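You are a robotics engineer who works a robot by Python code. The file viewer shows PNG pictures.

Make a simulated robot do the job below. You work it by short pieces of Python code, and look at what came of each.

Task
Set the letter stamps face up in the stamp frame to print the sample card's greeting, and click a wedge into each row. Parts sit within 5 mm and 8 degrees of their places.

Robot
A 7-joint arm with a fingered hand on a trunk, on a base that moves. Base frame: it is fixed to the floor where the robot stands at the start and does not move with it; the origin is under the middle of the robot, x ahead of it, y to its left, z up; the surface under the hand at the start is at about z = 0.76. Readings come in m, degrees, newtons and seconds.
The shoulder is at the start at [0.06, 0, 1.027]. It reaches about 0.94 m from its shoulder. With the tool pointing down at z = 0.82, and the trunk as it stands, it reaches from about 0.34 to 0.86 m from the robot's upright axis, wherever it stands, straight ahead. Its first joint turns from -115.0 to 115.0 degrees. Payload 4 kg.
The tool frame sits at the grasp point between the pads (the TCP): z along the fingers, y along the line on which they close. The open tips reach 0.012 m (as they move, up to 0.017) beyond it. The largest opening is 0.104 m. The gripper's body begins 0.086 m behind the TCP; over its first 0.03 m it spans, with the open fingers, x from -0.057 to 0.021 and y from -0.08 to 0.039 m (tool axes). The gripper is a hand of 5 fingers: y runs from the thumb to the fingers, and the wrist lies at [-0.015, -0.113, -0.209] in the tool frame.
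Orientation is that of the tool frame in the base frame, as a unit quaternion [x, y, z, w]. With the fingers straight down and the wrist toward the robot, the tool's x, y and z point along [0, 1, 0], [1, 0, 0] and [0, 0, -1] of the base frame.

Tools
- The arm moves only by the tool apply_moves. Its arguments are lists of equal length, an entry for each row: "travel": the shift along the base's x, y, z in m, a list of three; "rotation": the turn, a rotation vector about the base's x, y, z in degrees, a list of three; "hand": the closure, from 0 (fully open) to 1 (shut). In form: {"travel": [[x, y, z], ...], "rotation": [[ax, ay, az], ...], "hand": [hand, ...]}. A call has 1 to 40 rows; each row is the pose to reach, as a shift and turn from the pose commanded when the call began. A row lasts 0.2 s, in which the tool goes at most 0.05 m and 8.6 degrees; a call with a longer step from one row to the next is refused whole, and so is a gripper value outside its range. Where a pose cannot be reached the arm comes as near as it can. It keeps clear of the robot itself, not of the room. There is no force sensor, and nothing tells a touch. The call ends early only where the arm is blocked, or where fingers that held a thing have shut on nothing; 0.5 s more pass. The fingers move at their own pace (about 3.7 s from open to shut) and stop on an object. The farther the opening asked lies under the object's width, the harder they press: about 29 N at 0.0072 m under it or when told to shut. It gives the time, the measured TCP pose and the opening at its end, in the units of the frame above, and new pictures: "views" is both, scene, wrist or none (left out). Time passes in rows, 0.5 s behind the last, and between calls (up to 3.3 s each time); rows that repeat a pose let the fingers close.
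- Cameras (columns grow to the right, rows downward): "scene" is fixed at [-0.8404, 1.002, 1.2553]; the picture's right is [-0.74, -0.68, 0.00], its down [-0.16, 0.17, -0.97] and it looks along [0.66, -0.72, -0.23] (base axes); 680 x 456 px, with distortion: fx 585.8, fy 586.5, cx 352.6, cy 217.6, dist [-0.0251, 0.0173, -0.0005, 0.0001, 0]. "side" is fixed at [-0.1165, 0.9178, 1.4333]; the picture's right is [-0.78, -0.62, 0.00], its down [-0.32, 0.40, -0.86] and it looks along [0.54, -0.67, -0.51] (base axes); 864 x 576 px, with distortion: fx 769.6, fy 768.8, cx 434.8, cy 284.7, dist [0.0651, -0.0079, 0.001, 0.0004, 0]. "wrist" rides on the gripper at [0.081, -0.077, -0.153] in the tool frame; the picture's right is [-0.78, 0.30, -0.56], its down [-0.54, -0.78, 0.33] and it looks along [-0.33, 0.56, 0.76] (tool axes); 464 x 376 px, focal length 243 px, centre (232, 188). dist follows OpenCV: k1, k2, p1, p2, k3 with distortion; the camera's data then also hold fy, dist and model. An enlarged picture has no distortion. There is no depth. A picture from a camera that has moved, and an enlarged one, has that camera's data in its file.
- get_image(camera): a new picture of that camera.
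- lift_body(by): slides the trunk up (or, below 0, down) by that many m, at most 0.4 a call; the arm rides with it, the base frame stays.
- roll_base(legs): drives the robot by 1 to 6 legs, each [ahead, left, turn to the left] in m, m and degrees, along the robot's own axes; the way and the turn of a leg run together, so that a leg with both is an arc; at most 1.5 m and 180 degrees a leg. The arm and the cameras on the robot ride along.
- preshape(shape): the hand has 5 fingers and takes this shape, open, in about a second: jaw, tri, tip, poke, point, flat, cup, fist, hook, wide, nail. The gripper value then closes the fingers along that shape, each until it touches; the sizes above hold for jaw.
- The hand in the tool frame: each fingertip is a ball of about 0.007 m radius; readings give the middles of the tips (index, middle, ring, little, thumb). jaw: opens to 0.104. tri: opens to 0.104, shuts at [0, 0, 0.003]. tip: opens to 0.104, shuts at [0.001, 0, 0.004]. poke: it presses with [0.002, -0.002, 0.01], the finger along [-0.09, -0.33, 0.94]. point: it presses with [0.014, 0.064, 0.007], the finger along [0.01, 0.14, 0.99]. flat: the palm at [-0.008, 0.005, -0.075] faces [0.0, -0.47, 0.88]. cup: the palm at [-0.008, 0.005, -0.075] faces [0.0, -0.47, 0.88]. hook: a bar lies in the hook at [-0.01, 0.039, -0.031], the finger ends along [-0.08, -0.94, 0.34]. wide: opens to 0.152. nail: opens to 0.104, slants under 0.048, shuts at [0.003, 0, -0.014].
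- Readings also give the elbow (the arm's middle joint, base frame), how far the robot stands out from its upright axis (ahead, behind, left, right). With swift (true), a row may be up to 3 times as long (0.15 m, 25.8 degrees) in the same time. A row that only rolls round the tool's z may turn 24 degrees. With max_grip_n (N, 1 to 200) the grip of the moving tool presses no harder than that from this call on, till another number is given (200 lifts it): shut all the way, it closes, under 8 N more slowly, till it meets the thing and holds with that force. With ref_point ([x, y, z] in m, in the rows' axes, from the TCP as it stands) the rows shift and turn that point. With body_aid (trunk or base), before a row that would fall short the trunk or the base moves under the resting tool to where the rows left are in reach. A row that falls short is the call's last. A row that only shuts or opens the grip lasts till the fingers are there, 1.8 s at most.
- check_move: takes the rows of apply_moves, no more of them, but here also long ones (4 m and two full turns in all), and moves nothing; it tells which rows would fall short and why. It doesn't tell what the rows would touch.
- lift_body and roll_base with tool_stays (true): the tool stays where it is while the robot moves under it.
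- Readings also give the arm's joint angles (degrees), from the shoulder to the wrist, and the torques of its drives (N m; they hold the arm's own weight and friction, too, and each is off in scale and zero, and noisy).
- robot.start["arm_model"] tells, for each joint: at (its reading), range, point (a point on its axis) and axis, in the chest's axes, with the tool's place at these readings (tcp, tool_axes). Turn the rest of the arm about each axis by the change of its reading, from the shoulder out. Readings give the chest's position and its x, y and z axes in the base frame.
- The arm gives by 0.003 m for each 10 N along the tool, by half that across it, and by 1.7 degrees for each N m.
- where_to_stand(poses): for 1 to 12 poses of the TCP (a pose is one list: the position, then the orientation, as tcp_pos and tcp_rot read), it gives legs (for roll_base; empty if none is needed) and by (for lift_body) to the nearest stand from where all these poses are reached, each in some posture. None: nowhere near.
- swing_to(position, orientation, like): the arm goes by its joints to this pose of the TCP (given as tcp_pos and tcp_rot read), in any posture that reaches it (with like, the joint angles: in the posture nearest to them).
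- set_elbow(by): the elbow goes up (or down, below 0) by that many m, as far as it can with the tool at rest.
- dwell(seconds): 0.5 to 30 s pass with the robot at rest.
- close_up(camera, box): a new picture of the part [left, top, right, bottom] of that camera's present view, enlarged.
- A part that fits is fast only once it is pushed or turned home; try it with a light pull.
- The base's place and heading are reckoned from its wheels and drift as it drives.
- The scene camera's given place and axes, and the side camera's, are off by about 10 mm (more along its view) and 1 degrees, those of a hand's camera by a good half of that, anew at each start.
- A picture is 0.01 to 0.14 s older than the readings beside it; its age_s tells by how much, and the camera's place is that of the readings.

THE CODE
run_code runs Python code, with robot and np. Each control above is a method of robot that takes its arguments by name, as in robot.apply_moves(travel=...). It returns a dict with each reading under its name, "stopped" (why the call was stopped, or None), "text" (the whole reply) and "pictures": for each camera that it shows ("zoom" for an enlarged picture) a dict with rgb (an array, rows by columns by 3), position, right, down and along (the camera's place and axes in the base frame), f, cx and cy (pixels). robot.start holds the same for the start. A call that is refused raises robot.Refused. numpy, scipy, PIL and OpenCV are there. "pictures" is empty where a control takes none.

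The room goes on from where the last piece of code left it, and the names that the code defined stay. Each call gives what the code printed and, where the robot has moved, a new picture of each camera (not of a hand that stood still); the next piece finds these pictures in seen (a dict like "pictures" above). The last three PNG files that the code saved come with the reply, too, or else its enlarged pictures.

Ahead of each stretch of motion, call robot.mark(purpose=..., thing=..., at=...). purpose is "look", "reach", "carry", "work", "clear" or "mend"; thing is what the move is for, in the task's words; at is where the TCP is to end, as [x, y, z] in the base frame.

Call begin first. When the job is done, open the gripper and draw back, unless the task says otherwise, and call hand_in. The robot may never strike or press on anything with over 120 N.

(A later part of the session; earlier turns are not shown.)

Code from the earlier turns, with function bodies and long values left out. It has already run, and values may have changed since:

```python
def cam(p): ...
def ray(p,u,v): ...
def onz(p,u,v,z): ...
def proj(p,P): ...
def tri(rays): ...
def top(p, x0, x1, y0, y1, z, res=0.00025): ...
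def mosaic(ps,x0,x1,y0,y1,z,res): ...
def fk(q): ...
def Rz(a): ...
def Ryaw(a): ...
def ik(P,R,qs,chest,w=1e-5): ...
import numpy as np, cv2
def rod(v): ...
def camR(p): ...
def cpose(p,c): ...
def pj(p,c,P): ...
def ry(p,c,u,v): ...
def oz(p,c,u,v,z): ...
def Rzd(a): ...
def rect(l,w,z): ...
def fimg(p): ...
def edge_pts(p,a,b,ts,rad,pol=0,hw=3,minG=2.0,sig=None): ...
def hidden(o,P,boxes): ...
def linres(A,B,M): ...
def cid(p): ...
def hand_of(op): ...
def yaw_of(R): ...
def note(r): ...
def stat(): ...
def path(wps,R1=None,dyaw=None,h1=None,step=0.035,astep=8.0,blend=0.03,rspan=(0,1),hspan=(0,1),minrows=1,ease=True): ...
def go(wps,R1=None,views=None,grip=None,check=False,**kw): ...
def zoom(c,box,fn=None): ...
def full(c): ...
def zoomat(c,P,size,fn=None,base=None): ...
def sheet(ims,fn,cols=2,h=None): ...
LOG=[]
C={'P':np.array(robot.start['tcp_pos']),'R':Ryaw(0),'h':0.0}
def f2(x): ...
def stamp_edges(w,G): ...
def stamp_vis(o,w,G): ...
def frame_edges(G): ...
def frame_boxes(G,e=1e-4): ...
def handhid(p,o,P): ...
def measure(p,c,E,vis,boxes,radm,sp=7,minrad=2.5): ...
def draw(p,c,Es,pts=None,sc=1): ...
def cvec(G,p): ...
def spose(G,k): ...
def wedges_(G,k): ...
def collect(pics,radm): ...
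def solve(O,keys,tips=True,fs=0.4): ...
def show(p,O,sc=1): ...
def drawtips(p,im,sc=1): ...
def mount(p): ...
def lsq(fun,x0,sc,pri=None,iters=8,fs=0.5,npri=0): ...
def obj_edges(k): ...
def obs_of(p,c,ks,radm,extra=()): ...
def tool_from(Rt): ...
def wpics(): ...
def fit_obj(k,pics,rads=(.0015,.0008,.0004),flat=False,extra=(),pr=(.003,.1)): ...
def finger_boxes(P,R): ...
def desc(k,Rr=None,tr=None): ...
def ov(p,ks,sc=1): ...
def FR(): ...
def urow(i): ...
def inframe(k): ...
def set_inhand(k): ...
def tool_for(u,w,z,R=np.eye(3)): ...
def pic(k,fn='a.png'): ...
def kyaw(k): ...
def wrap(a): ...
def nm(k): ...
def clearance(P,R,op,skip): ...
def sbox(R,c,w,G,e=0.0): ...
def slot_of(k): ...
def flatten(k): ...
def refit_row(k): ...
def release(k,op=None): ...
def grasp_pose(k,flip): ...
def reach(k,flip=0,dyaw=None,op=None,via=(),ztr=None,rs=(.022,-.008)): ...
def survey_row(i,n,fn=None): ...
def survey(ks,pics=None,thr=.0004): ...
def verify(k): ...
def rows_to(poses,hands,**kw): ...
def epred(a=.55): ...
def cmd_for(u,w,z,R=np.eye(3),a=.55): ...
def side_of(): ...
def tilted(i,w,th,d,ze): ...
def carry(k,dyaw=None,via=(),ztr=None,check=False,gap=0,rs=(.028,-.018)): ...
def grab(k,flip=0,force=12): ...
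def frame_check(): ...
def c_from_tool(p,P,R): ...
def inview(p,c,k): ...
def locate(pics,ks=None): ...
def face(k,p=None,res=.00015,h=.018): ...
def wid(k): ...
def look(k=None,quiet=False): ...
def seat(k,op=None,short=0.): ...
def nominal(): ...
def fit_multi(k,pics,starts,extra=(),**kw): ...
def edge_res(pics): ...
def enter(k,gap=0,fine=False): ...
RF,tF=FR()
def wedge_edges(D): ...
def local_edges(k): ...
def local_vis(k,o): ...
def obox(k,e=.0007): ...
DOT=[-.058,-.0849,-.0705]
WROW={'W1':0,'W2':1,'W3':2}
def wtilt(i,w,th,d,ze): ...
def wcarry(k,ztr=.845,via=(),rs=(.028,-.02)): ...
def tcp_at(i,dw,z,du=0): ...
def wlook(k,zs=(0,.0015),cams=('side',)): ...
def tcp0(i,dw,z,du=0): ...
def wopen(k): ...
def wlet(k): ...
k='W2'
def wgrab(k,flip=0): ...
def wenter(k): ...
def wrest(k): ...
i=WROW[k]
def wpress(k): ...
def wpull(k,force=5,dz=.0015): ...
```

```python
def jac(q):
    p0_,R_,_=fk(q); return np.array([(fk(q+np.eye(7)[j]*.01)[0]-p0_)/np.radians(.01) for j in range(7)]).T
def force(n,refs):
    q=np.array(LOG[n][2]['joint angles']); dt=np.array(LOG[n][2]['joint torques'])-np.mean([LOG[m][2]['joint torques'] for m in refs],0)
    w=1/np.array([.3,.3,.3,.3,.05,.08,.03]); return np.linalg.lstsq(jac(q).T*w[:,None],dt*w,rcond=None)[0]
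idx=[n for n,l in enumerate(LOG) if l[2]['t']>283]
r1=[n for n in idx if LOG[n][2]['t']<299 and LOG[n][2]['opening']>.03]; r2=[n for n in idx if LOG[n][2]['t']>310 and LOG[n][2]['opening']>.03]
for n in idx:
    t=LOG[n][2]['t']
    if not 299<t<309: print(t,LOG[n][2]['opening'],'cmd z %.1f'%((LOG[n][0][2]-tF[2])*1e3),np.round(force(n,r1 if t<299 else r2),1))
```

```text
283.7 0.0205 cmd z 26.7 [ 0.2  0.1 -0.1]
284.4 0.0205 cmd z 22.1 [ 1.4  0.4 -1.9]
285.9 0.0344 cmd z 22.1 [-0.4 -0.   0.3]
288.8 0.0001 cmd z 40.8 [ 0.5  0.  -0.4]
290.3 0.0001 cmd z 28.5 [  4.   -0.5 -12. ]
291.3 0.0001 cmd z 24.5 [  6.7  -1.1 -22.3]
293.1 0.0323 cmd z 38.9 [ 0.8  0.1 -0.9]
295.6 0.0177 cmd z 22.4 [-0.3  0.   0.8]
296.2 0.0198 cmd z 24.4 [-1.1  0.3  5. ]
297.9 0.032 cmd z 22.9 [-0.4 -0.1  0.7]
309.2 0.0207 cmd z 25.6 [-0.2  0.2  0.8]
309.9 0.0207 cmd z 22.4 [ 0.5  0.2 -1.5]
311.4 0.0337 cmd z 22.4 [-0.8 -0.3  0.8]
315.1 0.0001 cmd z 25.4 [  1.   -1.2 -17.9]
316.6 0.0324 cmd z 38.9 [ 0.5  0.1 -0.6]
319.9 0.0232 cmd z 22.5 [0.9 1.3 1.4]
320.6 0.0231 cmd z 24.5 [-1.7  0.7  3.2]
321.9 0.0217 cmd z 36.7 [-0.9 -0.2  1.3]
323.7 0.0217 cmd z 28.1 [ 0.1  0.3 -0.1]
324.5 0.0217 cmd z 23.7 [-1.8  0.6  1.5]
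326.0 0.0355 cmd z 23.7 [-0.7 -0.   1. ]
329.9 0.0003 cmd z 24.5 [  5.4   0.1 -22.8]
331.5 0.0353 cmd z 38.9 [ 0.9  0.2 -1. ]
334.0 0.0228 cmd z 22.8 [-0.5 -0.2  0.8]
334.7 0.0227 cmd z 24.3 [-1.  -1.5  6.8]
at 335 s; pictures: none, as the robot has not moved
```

```python
wlet(k)
k='W3'; survey([k]); reach(k,0,ztr=.86,rs=(.03,-.04)); frame_check(); verify(k); pic(k)
```

```text
tool vis-cmd [-0.27  0.47 -0.52] vis-read [-0.08  0.39  0.27] rot [0.14 0.18 0.13] 1247 0.17
 wedge [157.     0.27   0.91] pos mm [ -3.85 -84.2    1.77] yaw 1.24 lean(x,y) [-0.08 -2.01] | tcp in frame [ -3.8 -85.2  22.3] torq [0.09, -13.53, 6.01, -2.48, -0.06] open 0.0322
Traceback (most recent call last):
  File "code83", line 1, in <module>
    wlet(k)
    ~~~~^^^
  File "code75", line 3, in wlet
    P=C['P']-[0,0,.0015]; rows_to([(P,C['R']),(P,C['R'])],[1.0,hand_of(.033)]); wlook(k); C['held']=None; assert inframe(k)[1][2]<.0009
                                                                                                                 ^^^^^^^^^^^^^^^^^^^^^^
AssertionError
at 336 s; pictures: scene, wrist, side, 1392_zoom.png, 1393_zoom.png, 1394_zoom.png
```

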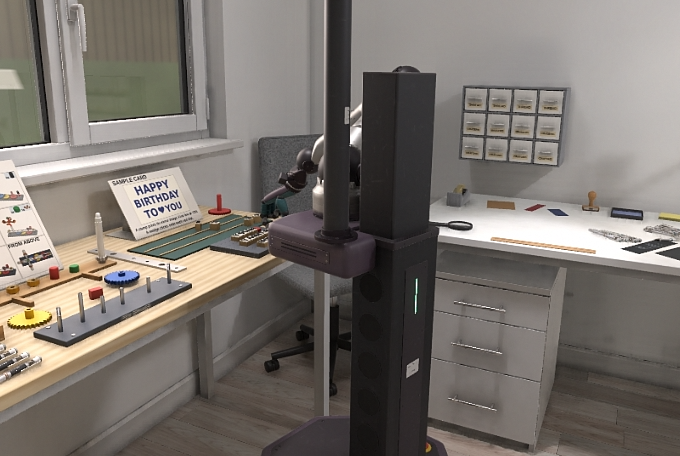

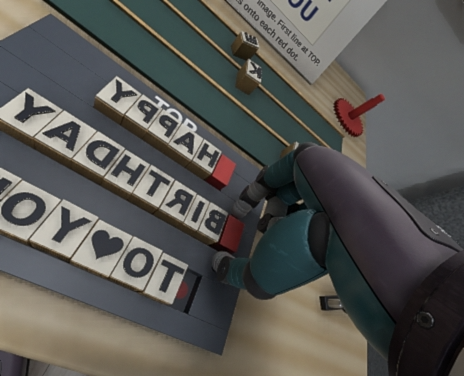

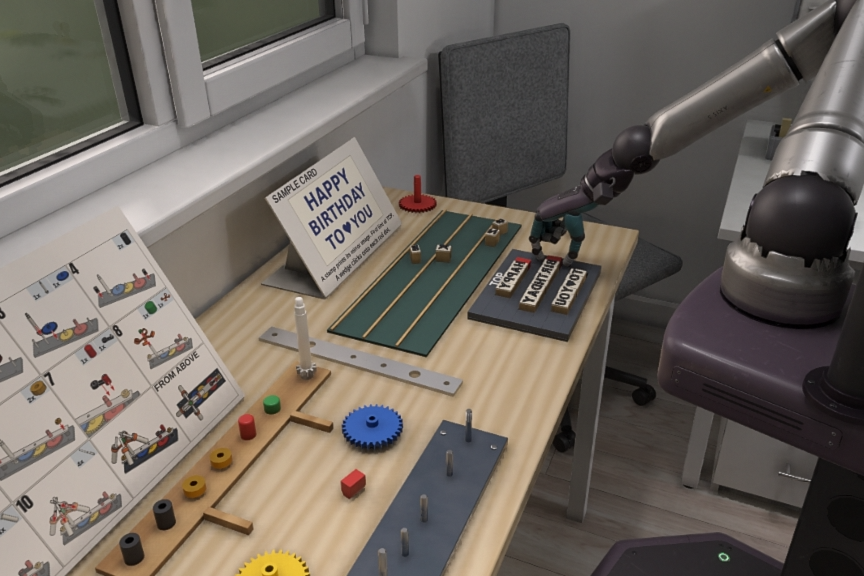

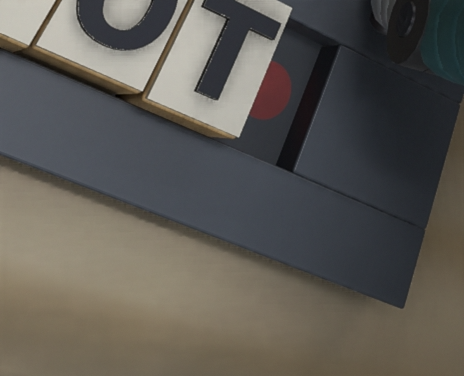

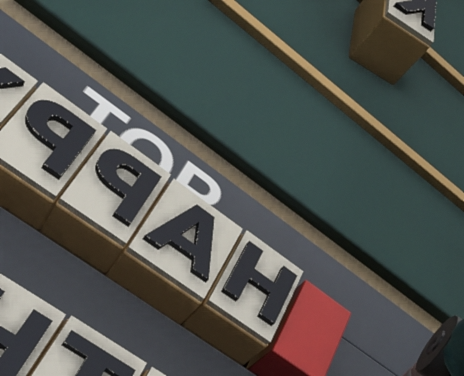

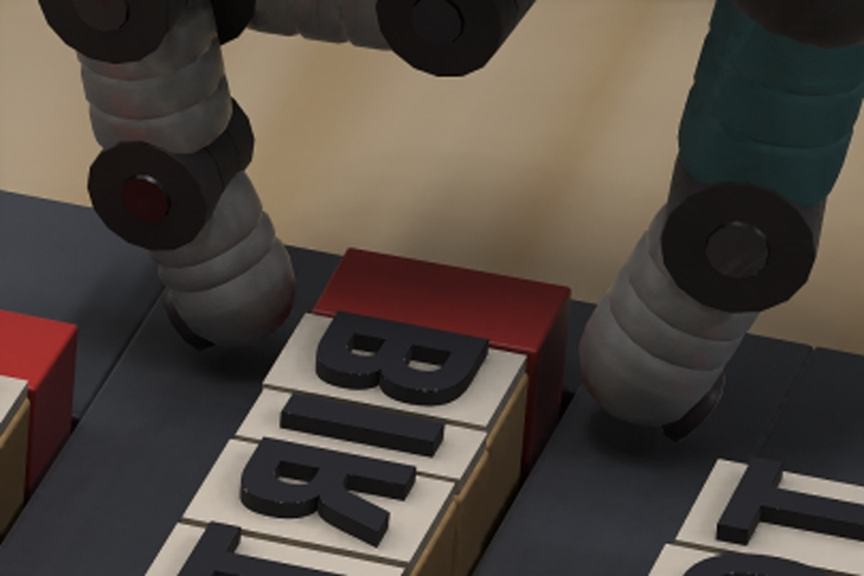

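```python
k='W2'; i=WROW[k]
robot.mark(purpose='mend',thing='wedge',at=[float(v) for v in tF+RF@[urow(i),DOT[i],.0225]])
rows_to([(C['P'],C['R'])],[1.0],max_grip_n=12); set_inhand(k); look(k)
rows_to([cmd_for(urow(i),DOT[i]-.0003,.006),cmd_for(urow(i),DOT[i]-.0012,.011),cmd_for(*wtilt(i,DOT[i]-.002,3,1.5,14)),cmd_for(*wtilt(i,DOT[i]-.002,6,2,14))],[1]*4); look(k); pic(k,'b.png')
wenter(k); wrest(k); pic(k); stat()
```

```text
tool vis-cmd [-0.28  0.46 -0.56] vis-read [-0.08  0.38  0.23] rot [0.15 0.18 0.13] 1317 0.18
 fit [92.    0.16  0.92] in frame pos mm [ -4.04 -84.55   2.06] yaw 1.57 lean(x,y) [-0.17 -0.75] | in hand [ 0.6  -0.17 20.15] turned [-0.1 -1.3 -0.3]
 tool vis-cmd [-0.35  0.44 -0.31] vis-read [ 0.48  0.09 -0.26] rot [ 0.01  0.01 -0.22] 1147 0.18
 fit [124.     0.17   0.98] in frame pos mm [ -5.09 -87.27  15.17] yaw -0.68 lean(x,y) [6.42 1.38] | in hand [-0.08 -0.15 20.49] turned [ 0.5 -1.3  0.4]
 tool vis-cmd [0.17 0.63 0.57] vis-read [-0.41  0.28  0.03] rot [-0.1   0.05 -0.15] 1227 0.17
 fit [103.     0.14   1.  ] in frame pos mm [ -3.52 -84.74   6.17] yaw -0.37 lean(x,y) [ 0.23 -0.01] | in hand [-0.05 -0.2  20.55] turned [0.2 0.1 0.3]
 tool vis-cmd [0.34 1.08 0.27] vis-read [ 0.51 -0.18  0.6 ] rot [ 0.25 -0.08  0.06] 1261 0.18
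 fit [64.    0.06  0.99] in frame pos mm [ -3.68 -84.13   1.7 ] yaw 0.39 lean(x,y) [-0.11  0.22] | in hand [-0.1  -0.48 20.19] turned [ 0.1 -0.5 -0.3]
 tool vis-cmd [0.23 1.47 0.11] vis-read [ 0.5  -0.19  0.53] rot [ 0.29 -0.09  0.07] 1251 0.18
 wedge [134.     0.13   0.89] pos mm [ -3.93 -84.22   1.58] yaw -2.80 lean(x,y) [-0.25 -1.28] | tcp in frame [ -3.4 -84.   21.7] torq [0.08, -13.46, 5.64, -2.61, -0.04] open 0.0354
t 343.6 P [ 0.4538 -0.1303  0.7876] err mm [-0.3  1.7 -0.4] yaw 15.20 rot err [ 0.15 -0.14  0.16] open 0.0354 q [80.4, 54.5, 58.7, 122.1, 89.1, -11.7, -151.5] chest z 1.0266
at 344 s; pictures: scene, wrist, side, b.png, a.png
```

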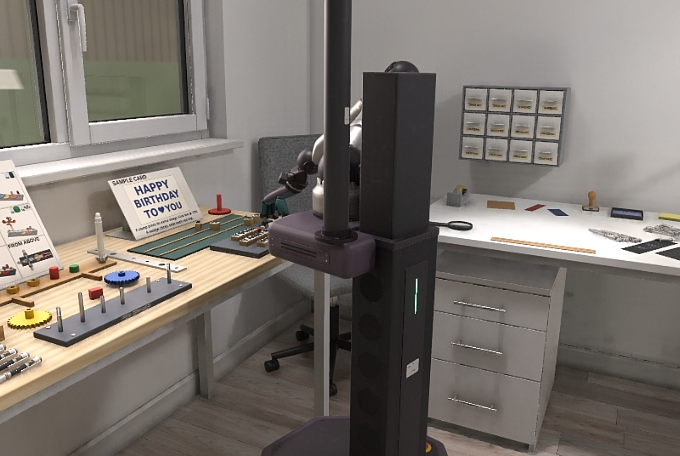

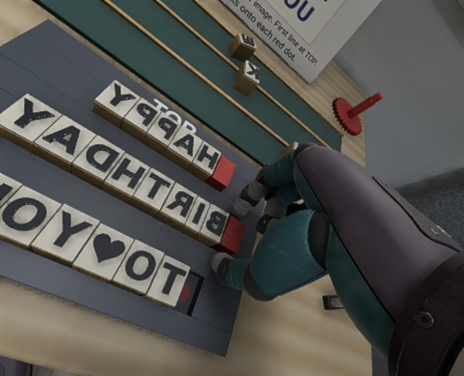

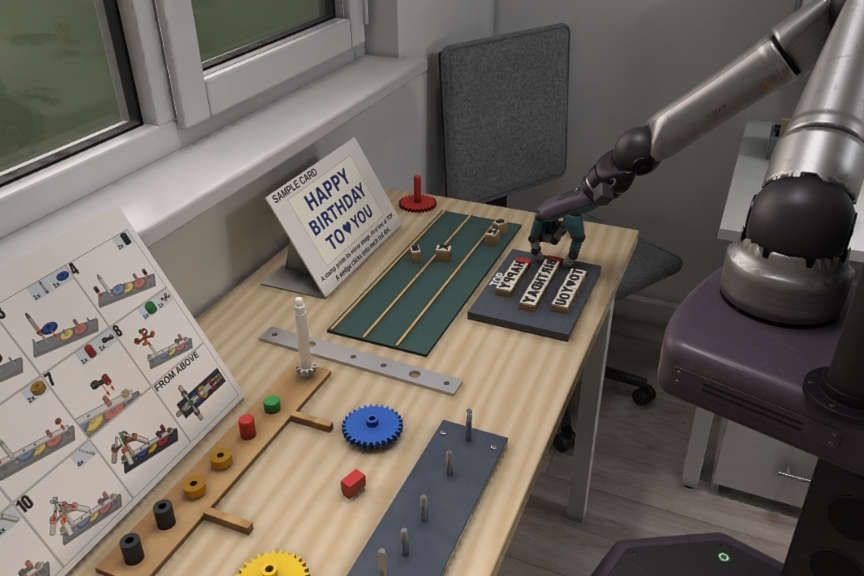

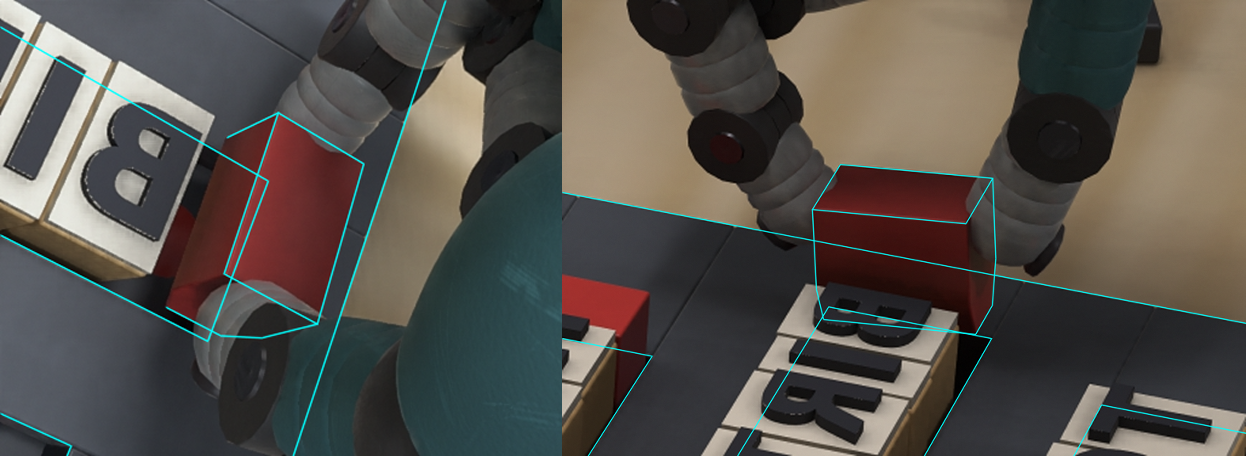

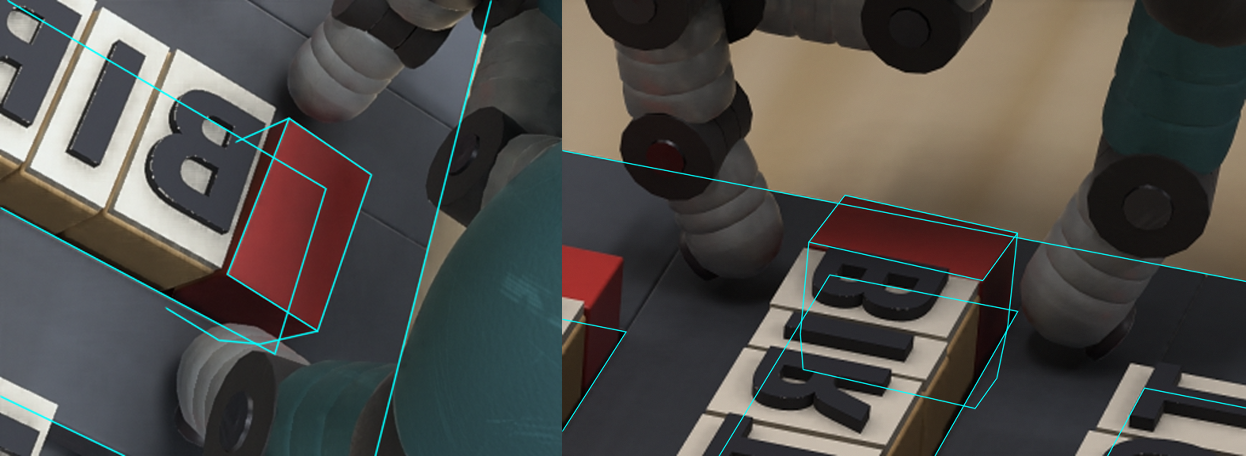

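```python
def wpress(k):
    i=WROW[k]; A=tcp_at(i,-.0014,.040,.0005)
    rows_to([tcp_at(i,-.0014,.031),A,A]+[tcp_at(i,-.0014,z,.0005) for z in (.0355,.032,.029,.026,.0235,.022)],[C['h'],C['h']]+[.995]*7,max_grip_n=12); wlook(k)
n0=len(LOG)-1
wpress(k); pic(k,'c.png'); print('press',force(len(LOG)-1,[n0]))
wopen(k); n1=len(LOG)-1; assert inframe(k)[1][2]<.0009
wpull(k,force=2,dz=.0009); pic(k,'b.png'); print('grip',force(len(LOG)-2,[n0,n1]),'pull',force(len(LOG)-1,[n0,n1]))
```

```text
tool vis-cmd [-1.58  3.39  9.59] vis-read [ 1.11  0.11 -0.45] rot [-0.18 -0.06 -0.08] 1221 0.17
 wedge [32.    0.25  0.89] pos mm [ -4.44 -84.37   1.34] yaw -1.00 lean(x,y) [-0.31  0.13] | tcp in frame [ -4.3 -83.2  31.7] torq [-2.16, -6.67, -1.21, 1.43, 0.09] open 0.0
press [  5.8787   3.5122 -31.843 ]
 tool vis-cmd [-1.18  0.73 -0.28] vis-read [-0.01  0.08 -0.17] rot [-0.01  0.05 -0.09] 1168 0.18
 wedge [114.     0.24   0.95] pos mm [ -4.12 -84.91   0.25] yaw -2.70 lean(x,y) [-0.17 -0.65] | tcp in frame [ -4.6 -84.7  38.6] torq [0.06, -12.76, 5.52, -3.19, -0.06] open 0.0323
 tool vis-cmd [-1.06  0.13 -0.7 ] vis-read [ 1.07 -0.14 -0.25] rot [ 0.02  0.09 -0.08] 1238 0.17
 wedge [67.    0.12  0.95] pos mm [ -4.17 -84.63   0.37] yaw -2.73 lean(x,y) [-0.1  -1.11] | tcp in frame [ -4.4 -85.6  21.8] torq [-0.06, -13.06, 5.69, -3.12, -0.14] open 0.0212
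[[0.0005, 0.0177, 0.0036], [-0.0094, -0.0028, -0.0493], [-0.0249, -0.007, -0.0584], [-0.0362, -0.0087, -0.0643], [0.0007, -0.0191, 0.0034]]
 tool vis-cmd [-0.59  0.22 -1.37] vis-read [ 1.03 -0.15 -0.21] rot [ 0.02  0.1  -0.09] 1241 0.17
 wedge [71.    0.14  0.97] pos mm [ -4.07 -84.7    0.33] yaw -2.62 lean(x,y) [-0.18 -0.98] | tcp in frame [ -3.9 -85.6  22.1] torq [-0.66, -13.14, 6.5, -3.71, -0.02] open 0.02
 hand rose 0.24, wedge rose 0.08
grip [ 1.4384  0.1477 -0.5259] pull [ 1.9888  0.2322 -0.1946]
at 352 s; pictures: scene, wrist, side, c.png, b.png
```

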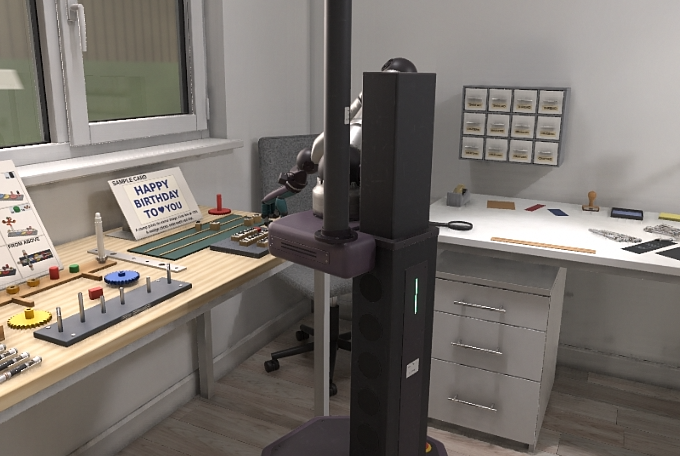

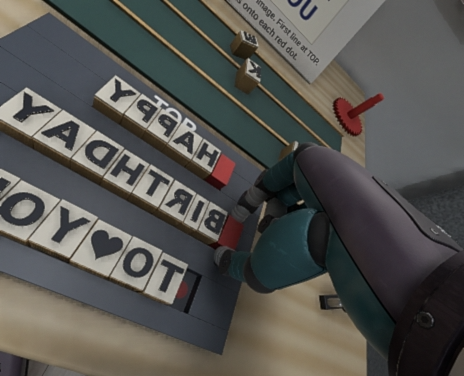

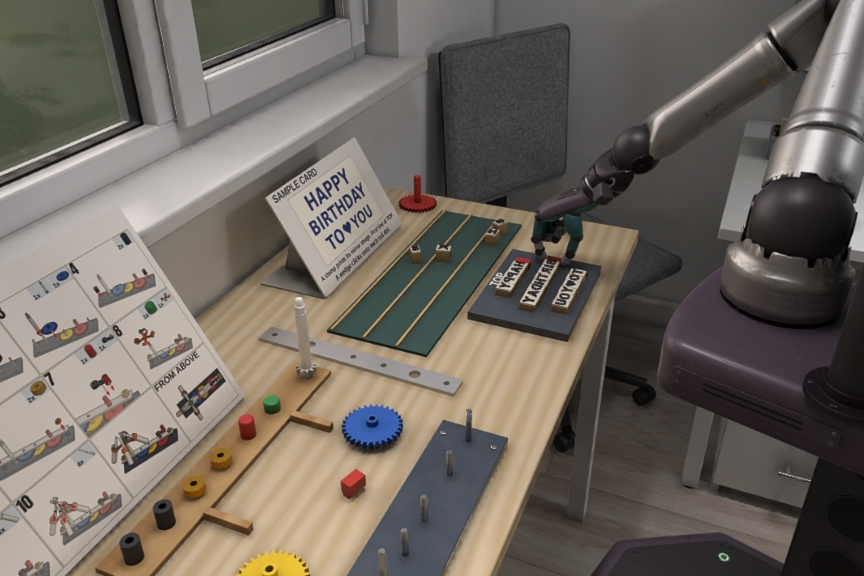

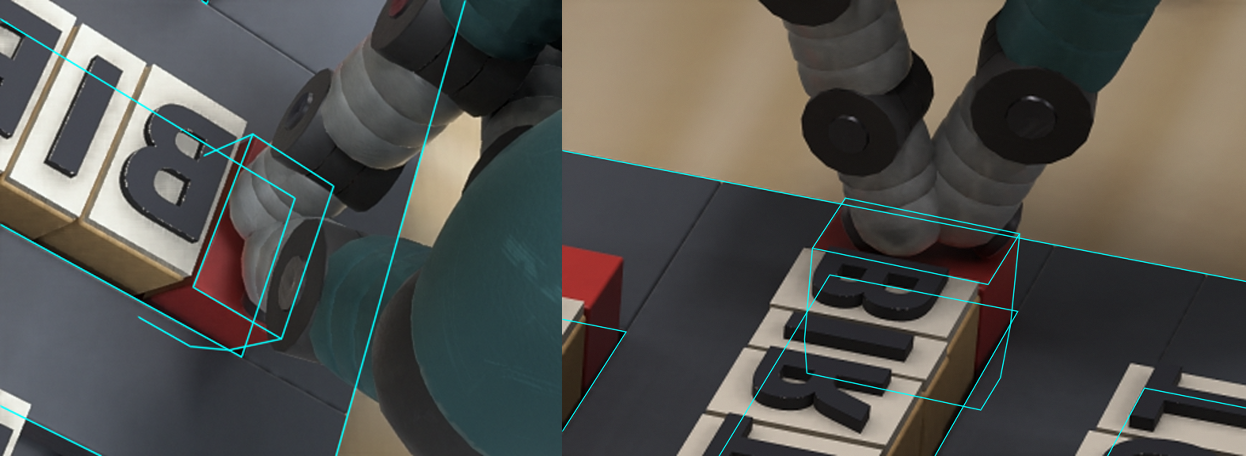

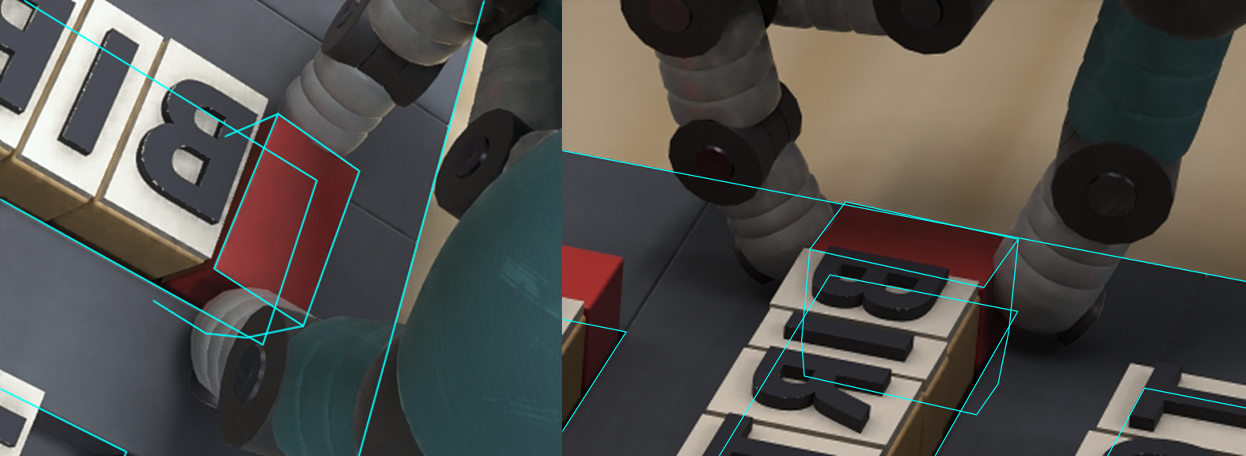

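```python
def force(n,refs):
    q=np.array(LOG[n][2]['joint angles']); dt=np.array(LOG[n][2]['joint torques'])-np.mean([LOG[m][2]['joint torques'] for m in refs],0)
    w=1/np.array([.3,.3,.3,.3,.3,.5,.3]); return np.linalg.lstsq(jac(q).T*w[:,None],dt*w,rcond=None)[0]
print('grip',force(len(LOG)-2,[n0,n1]),'pull',force(len(LOG)-1,[n0,n1]))
for n in idx:
    t=LOG[n][2]['t']
    if t in (295.6,296.2,319.9,320.6,334.0,334.7): print(t,np.round(force(n,r1 if t<299 else r2),1),LOG[n][2]['joint torques'])
for l in LOG[-5:]: print(l[2]['joint torques'])
```

```text
grip [ 0.8496  0.0548 -0.4007] pull [ 2.949   0.6273 -0.0833]
295.6 [0.2 0.1 0.6] [-0.19, -14.31, 6.75, -2.62, -0.12, 0.74, -0.02]
296.2 [-0.7  0.5  5. ] [-0.5, -15.27, 8.03, -2.63, -0.12, 1.09, 0.02]
319.9 [1.1 1.8 1.9] [-1.27, -13.81, 7.22, -2.27, -0.08, 1.17, 0.13]
320.6 [-1.9  0.7  3.4] [0.03, -13.7, 6.95, -1.92, 0.05, 0.99, 0.04]
334.0 [-0.7 -0.3  0.6] [0.12, -13.7, 6.0, -2.47, -0.08, 0.77, 0.03]
334.7 [ 0.1 -1.9  5.8] [0.81, -14.86, 7.57, -4.11, -0.09, 1.13, 0.0]
[0.08, -13.46, 5.64, -2.61, -0.04, 0.78, 0.03]
[-2.16, -6.67, -1.21, 1.43, 0.09, -1.19, -0.16]
[0.06, -12.76, 5.52, -3.19, -0.06, 0.82, 0.04]
[-0.06, -13.06, 5.69, -3.12, -0.14, 1.0, 0.07]
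[-0.66, -13.14, 6.5, -3.71, -0.02, 1.03, 0.0]
at 352 s; pictures: none, as the robot has not moved
```

```python
rows_to([(C['P']+[-.0002,0,.0008],C['R'])],[1.0]); wlook(k,zs=(0,.001,.002)); print('pull',force(len(LOG)-1,[n0,n1]))
```

```text
tool vis-cmd [-0.28  0.34 -1.49] vis-read [ 0.74 -0.63  0.06] rot [ 0.04  0.11 -0.12] 1241 0.18
 wedge [71.    0.13  0.97] pos mm [ -4.12 -84.71   0.33] yaw -2.69 lean(x,y) [-0.15 -0.98] | tcp in frame [ -3.8 -85.6  22.7] torq [0.23, -14.39, 6.99, -3.28, 0.02] open 0.0199
pull [-1.5134 -0.054   6.3739]
at 353 s; pictures: scene, wrist, side, 1465_zoom.png, 1466_zoom.png, 1467_zoom.png
```

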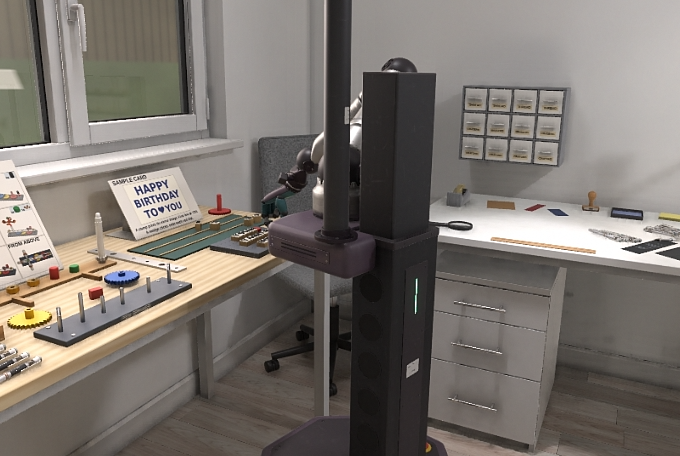

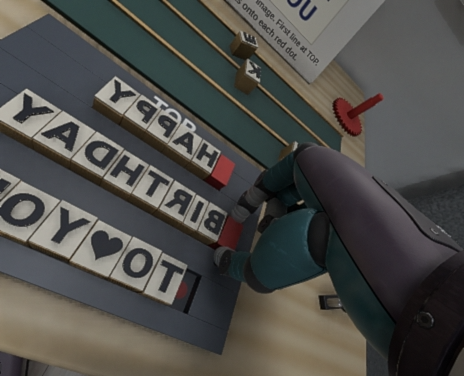

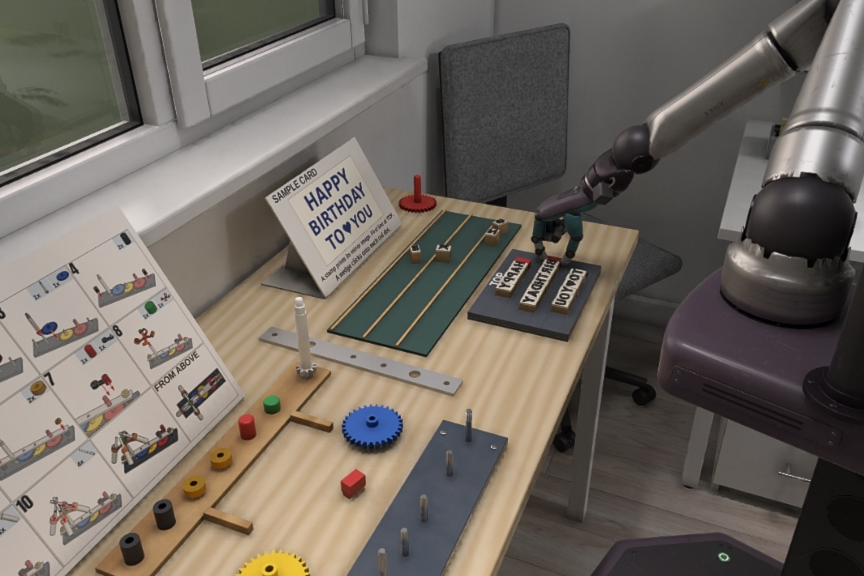

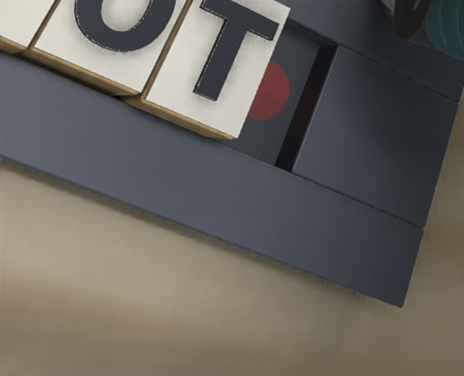

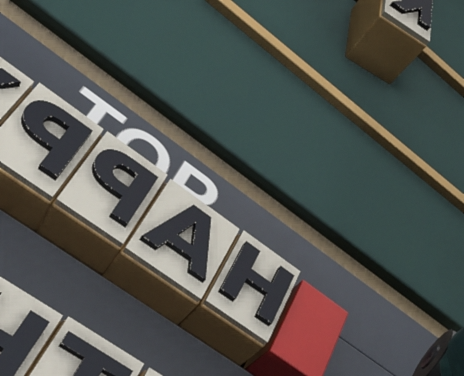

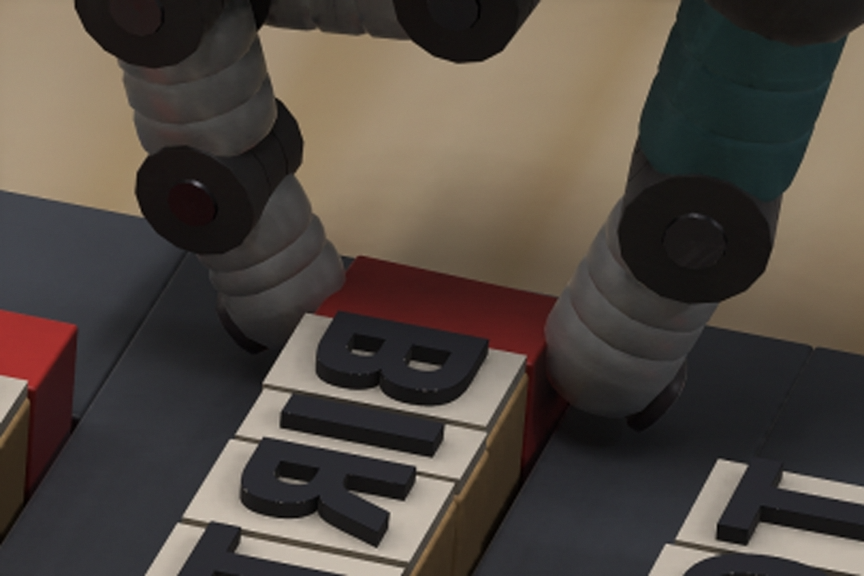

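```python
def wlet(k):
    robot.mark(purpose='clear',thing='wedge',at=[float(v) for v in C['P']+[0,0,.04]])
    rows_to([(C['P'],C['R'])],[hand_of(.033)]); wlook(k); C['held']=None; assert inframe(k)[1][2]<.0009
wlet(k)
k='W3'; survey([k]); reach(k,0,ztr=.86,rs=(.03,-.04)); frame_check(); verify(k); pic(k)
```

```text
tool vis-cmd [ 0.04  0.64 -0.53] vis-read [ 1.26 -0.13  0.32] rot [ 0.01  0.06 -0.08] 1238 0.18
 wedge [122.     0.2    0.93] pos mm [ -4.14 -84.68   0.36] yaw -2.80 lean(x,y) [-0.09 -1.01] | tcp in frame [ -3.4 -85.3  23.7] torq [0.01, -13.09, 5.41, -2.78, -0.07] open 0.0342
W3 moved mm [-0.  0.] deg 0.0 [134.     0.08   1.  ]
t 359.6 P [0.3673 0.4647 0.8042] err mm [-1.3  0.9  0.6] yaw 88.97 rot err [-0.11  0.    0.16] open 0.0355 q [-1.3, 81.3, 79.6, 94.8, 92.9, -42.4, -171.8] chest z 1.0279
 tool vis-cmd [-0.94 -0.77 -0.51] vis-read [ 0.39 -1.68 -1.11] rot [-0.28  0.08  0.14] 81 0.15
 clearance (np.float64(399.2), 'Y2') [-0.0005, 0.0246, 0.0042] [-0.0001, -0.0264, 0.0021]
 frame shift [-0.09  0.04  0.  ] 152 0.06
 target W3 moved [-0. -0.] -0.1 deg [190.     0.24   0.96]
at 360 s; pictures: scene, wrist, side, a.png
```

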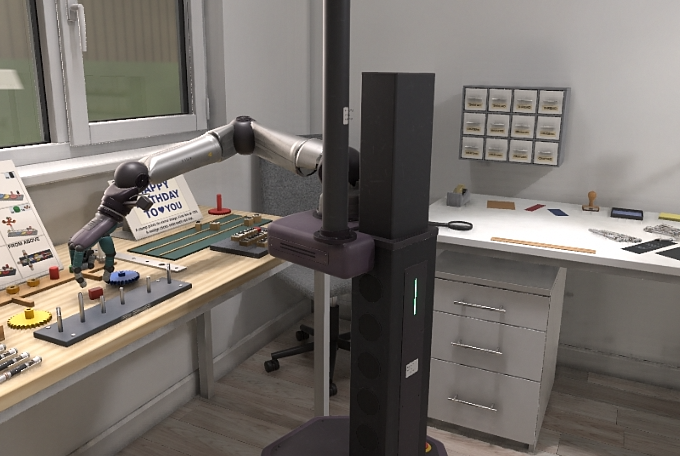

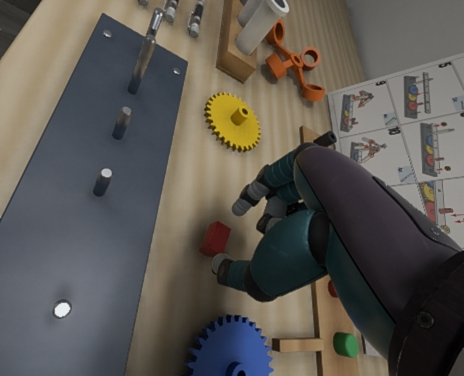

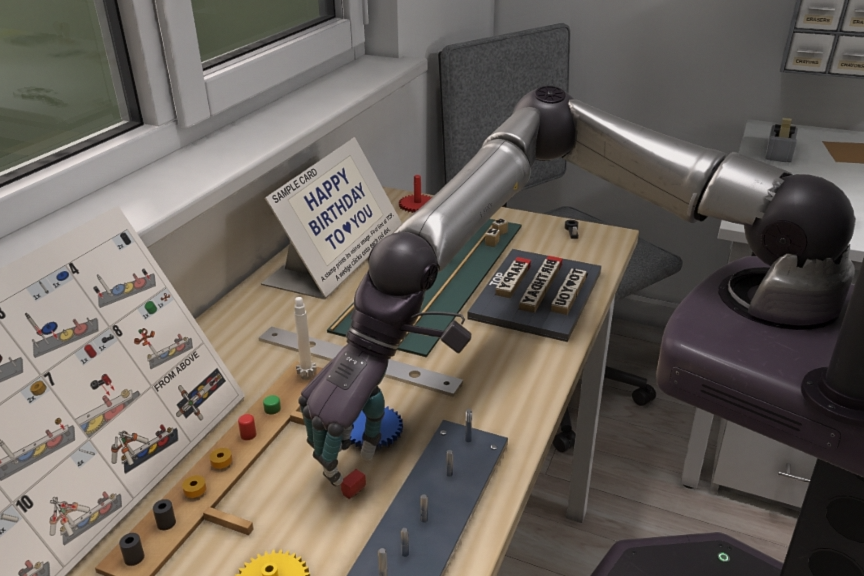

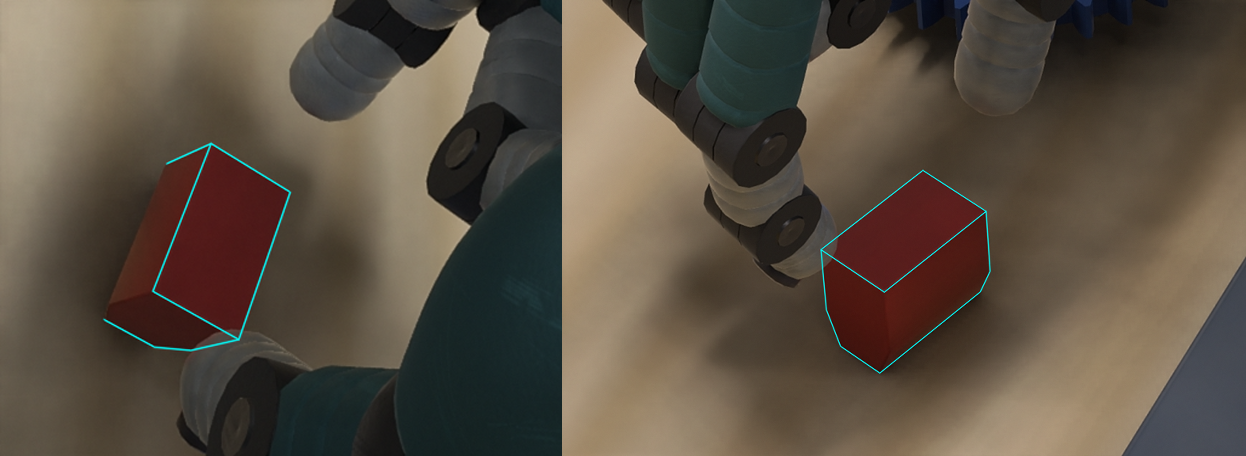

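```python
ZG=.0215; P,R=grasp_pose(k,0); t=rows_to([(P+[0,0,.01],R),(P,R)],[C['h']]*2,check=True)['text'].split('\n')[0]; print(t); assert t.startswith('every')
wgrab(k); pic(k,'b.png'); assert abs(C['ih'][1][0])<.0035 and abs(C['ih'][1][1])<.0025 and abs(C['ih'][1][2]-.021)<.0016
wcarry(k,ztr=.865,via=[[.385,.2,.865]],rs=(.04,-.03)); pic(k)
```

```text
every row is in reach
grip 0.0194 [0.0007, 0.0163, 0.0048] [-0.0003, -0.0187, 0.0028]
 tool vis-cmd [ 0.29 -0.07 -0.75] vis-read [ 0.86 -0.87 -1.47] rot [-0.18  0.03  0.17] 77 0.96
 fit [208.     0.41   0.77] in frame pos mm [ 73.73 510.5   -4.54] yaw 75.34 lean(x,y) [0.52 1.14] | in hand [ 2.03 -1.67 20.76] turned [ 1.1  0.2 -2.2]
t 367.8 P [ 0.4065 -0.1335  0.8024] err mm [-0.1  0.9  0.2] yaw 15.71 rot err [ 0.09 -0.01 -0.  ] open 0.019 q [94.7, 72.4, 79.4, 126.6, 88.3, -41.3, -161.1] chest z 1.0273
 tool vis-cmd [ 0.5   0.39 -0.76] vis-read [ 0.57 -0.49 -1.  ] rot [ 0.17 -0.05  0.07] 1115 0.18
 fit [123.     0.24   1.  ] in frame pos mm [-52.63 -72.42  13.56] yaw 0.54 lean(x,y) [ 6.7  -0.41] | in hand [ 2.06 -0.62 21.6 ] turned [ 0.8  0.3 -0.4]
 aim u -53.22 w -70.50
at 368 s; pictures: scene, wrist, side, b.png, a.png
```

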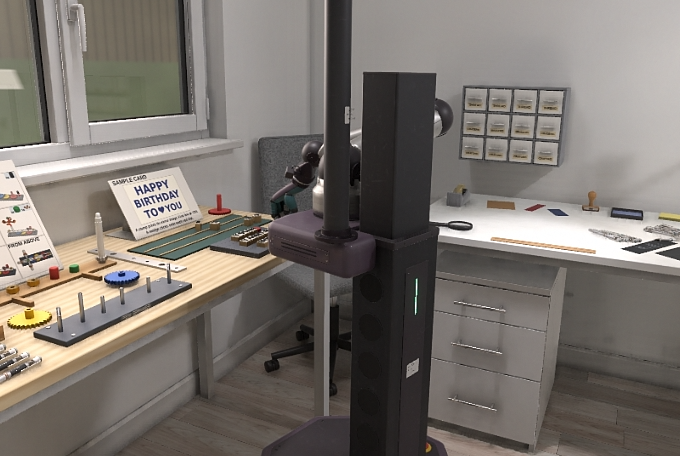

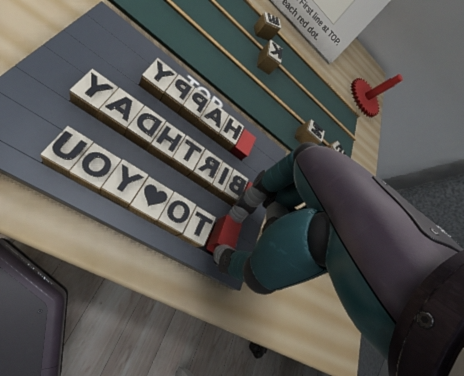

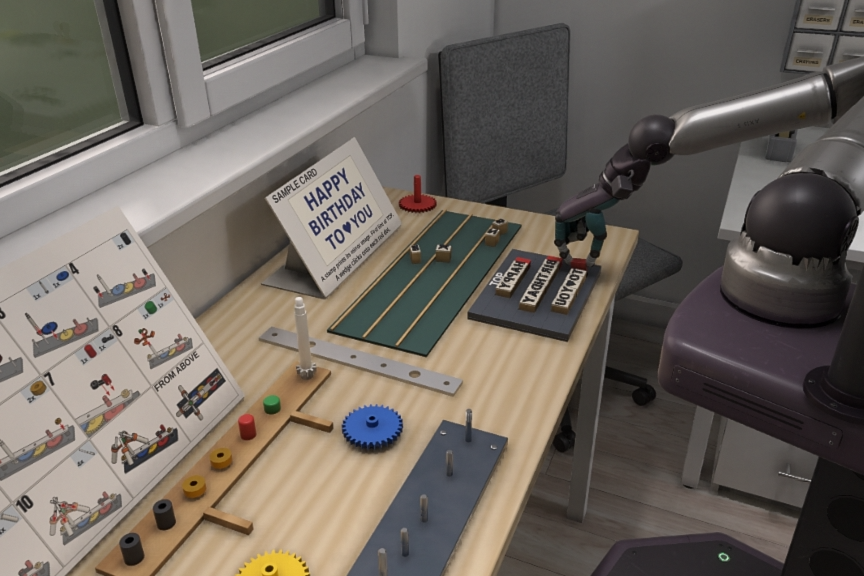

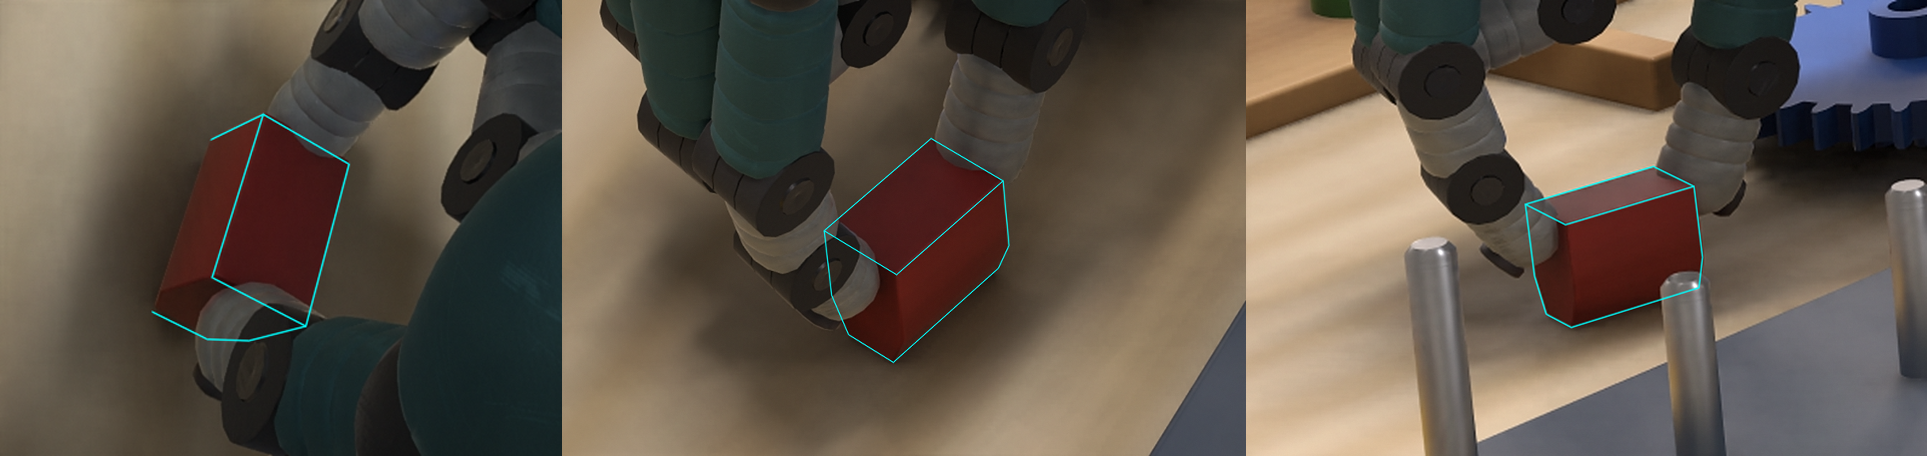

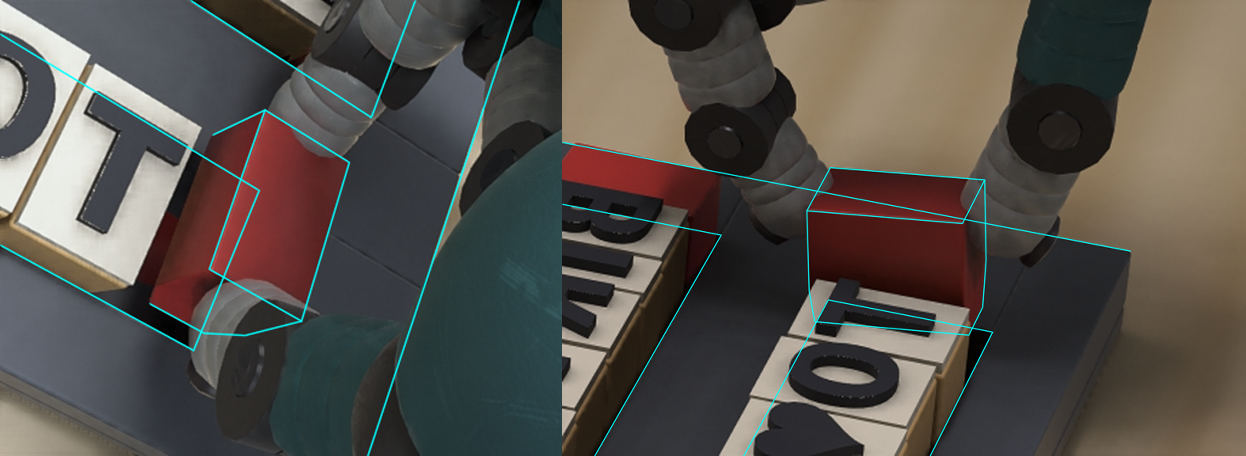

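```python
import inspect
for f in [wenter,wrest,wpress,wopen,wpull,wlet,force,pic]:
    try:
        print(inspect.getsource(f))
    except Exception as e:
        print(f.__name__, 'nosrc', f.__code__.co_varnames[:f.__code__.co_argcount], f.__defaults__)
print(k, inframe(k), DOT, WROW)
print(C['P'], C['h'])
```

```text
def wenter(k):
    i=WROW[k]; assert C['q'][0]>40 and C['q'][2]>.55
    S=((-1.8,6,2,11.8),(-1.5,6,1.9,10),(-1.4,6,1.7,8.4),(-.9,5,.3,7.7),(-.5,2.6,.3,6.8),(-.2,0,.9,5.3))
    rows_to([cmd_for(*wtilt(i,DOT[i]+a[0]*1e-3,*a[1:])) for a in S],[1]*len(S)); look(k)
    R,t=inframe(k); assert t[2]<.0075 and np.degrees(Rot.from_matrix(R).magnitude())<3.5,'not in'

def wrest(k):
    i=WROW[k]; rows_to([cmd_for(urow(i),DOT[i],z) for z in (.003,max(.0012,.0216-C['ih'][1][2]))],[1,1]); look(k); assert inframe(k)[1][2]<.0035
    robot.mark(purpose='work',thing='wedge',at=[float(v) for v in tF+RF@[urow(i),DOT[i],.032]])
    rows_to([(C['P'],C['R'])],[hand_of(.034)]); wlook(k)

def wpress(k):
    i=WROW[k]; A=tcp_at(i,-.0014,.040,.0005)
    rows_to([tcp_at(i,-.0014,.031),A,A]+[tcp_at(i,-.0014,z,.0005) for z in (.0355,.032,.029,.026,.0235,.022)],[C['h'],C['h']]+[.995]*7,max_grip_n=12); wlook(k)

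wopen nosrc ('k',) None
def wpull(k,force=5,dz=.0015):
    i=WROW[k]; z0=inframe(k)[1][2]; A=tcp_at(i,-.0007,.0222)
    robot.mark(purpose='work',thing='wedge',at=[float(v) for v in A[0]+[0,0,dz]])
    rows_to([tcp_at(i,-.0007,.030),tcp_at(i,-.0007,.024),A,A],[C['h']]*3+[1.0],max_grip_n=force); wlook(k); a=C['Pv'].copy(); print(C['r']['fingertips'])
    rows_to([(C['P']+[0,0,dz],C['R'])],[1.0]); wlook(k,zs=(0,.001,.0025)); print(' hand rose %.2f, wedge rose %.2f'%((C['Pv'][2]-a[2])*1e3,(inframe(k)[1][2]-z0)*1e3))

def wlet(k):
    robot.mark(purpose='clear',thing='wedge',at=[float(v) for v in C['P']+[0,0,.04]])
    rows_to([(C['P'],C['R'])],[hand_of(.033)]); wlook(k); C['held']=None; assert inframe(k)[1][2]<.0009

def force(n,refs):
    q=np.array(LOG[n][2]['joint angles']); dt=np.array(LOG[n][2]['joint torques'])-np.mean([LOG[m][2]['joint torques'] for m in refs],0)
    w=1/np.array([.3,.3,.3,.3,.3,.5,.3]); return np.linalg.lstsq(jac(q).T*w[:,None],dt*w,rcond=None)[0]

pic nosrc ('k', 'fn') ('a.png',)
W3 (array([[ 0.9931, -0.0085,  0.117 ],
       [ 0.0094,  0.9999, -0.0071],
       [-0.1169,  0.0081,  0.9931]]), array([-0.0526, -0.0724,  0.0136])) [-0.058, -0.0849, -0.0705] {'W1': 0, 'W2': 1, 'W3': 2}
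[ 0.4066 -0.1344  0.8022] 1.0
at 368 s; pictures: none, as the robot has not moved
```

```python
robot.mark(purpose='carry',thing='wedge',at=[float(v) for v in cmd_for(urow(2),DOT[2],.0015)[0]])
wenter(k); wrest(k); pic(k)
```

```text
tool vis-cmd [-0.54  0.49 -0.39] vis-read [ 1.18 -1.22 -0.87] rot [-0.11 -0.05  0.03] 1124 0.19
 fit [99.    0.14  0.99] in frame pos mm [-53.36 -69.69   5.13] yaw -2.32 lean(x,y) [-0.62 -0.26] | in hand [ 2.57 -0.22 21.97] turned [-0.6  0.4  2.3]
 tool vis-cmd [-0.7  -0.45 -0.29] vis-read [-0.44 -1.35 -0.08] rot [ 0.1  -0.14 -0.1 ] 1098 0.19
 fit [94.    0.14  0.95] in frame pos mm [-53.51 -70.96   1.4 ] yaw 0.09 lean(x,y) [-0.25 -0.09] | in hand [ 2.56 -0.17 21.88] turned [-0.1 -0.  -0.2]
 tool vis-cmd [-0.68 -0.45 -0.24] vis-read [-0.42 -1.36 -0.13] rot [ 0.1  -0.15 -0.09] 1103 0.19
 wedge [127.     0.17   0.93] pos mm [-53.63 -70.92   1.43] yaw -0.09 lean(x,y) [ 0.08 -0.09] | tcp in frame [-53.4 -73.3  23.4] torq [0.09, -12.9, 6.78, -0.68, -0.13] open 0.0357
at 372 s; pictures: scene, wrist, side, a.png
```

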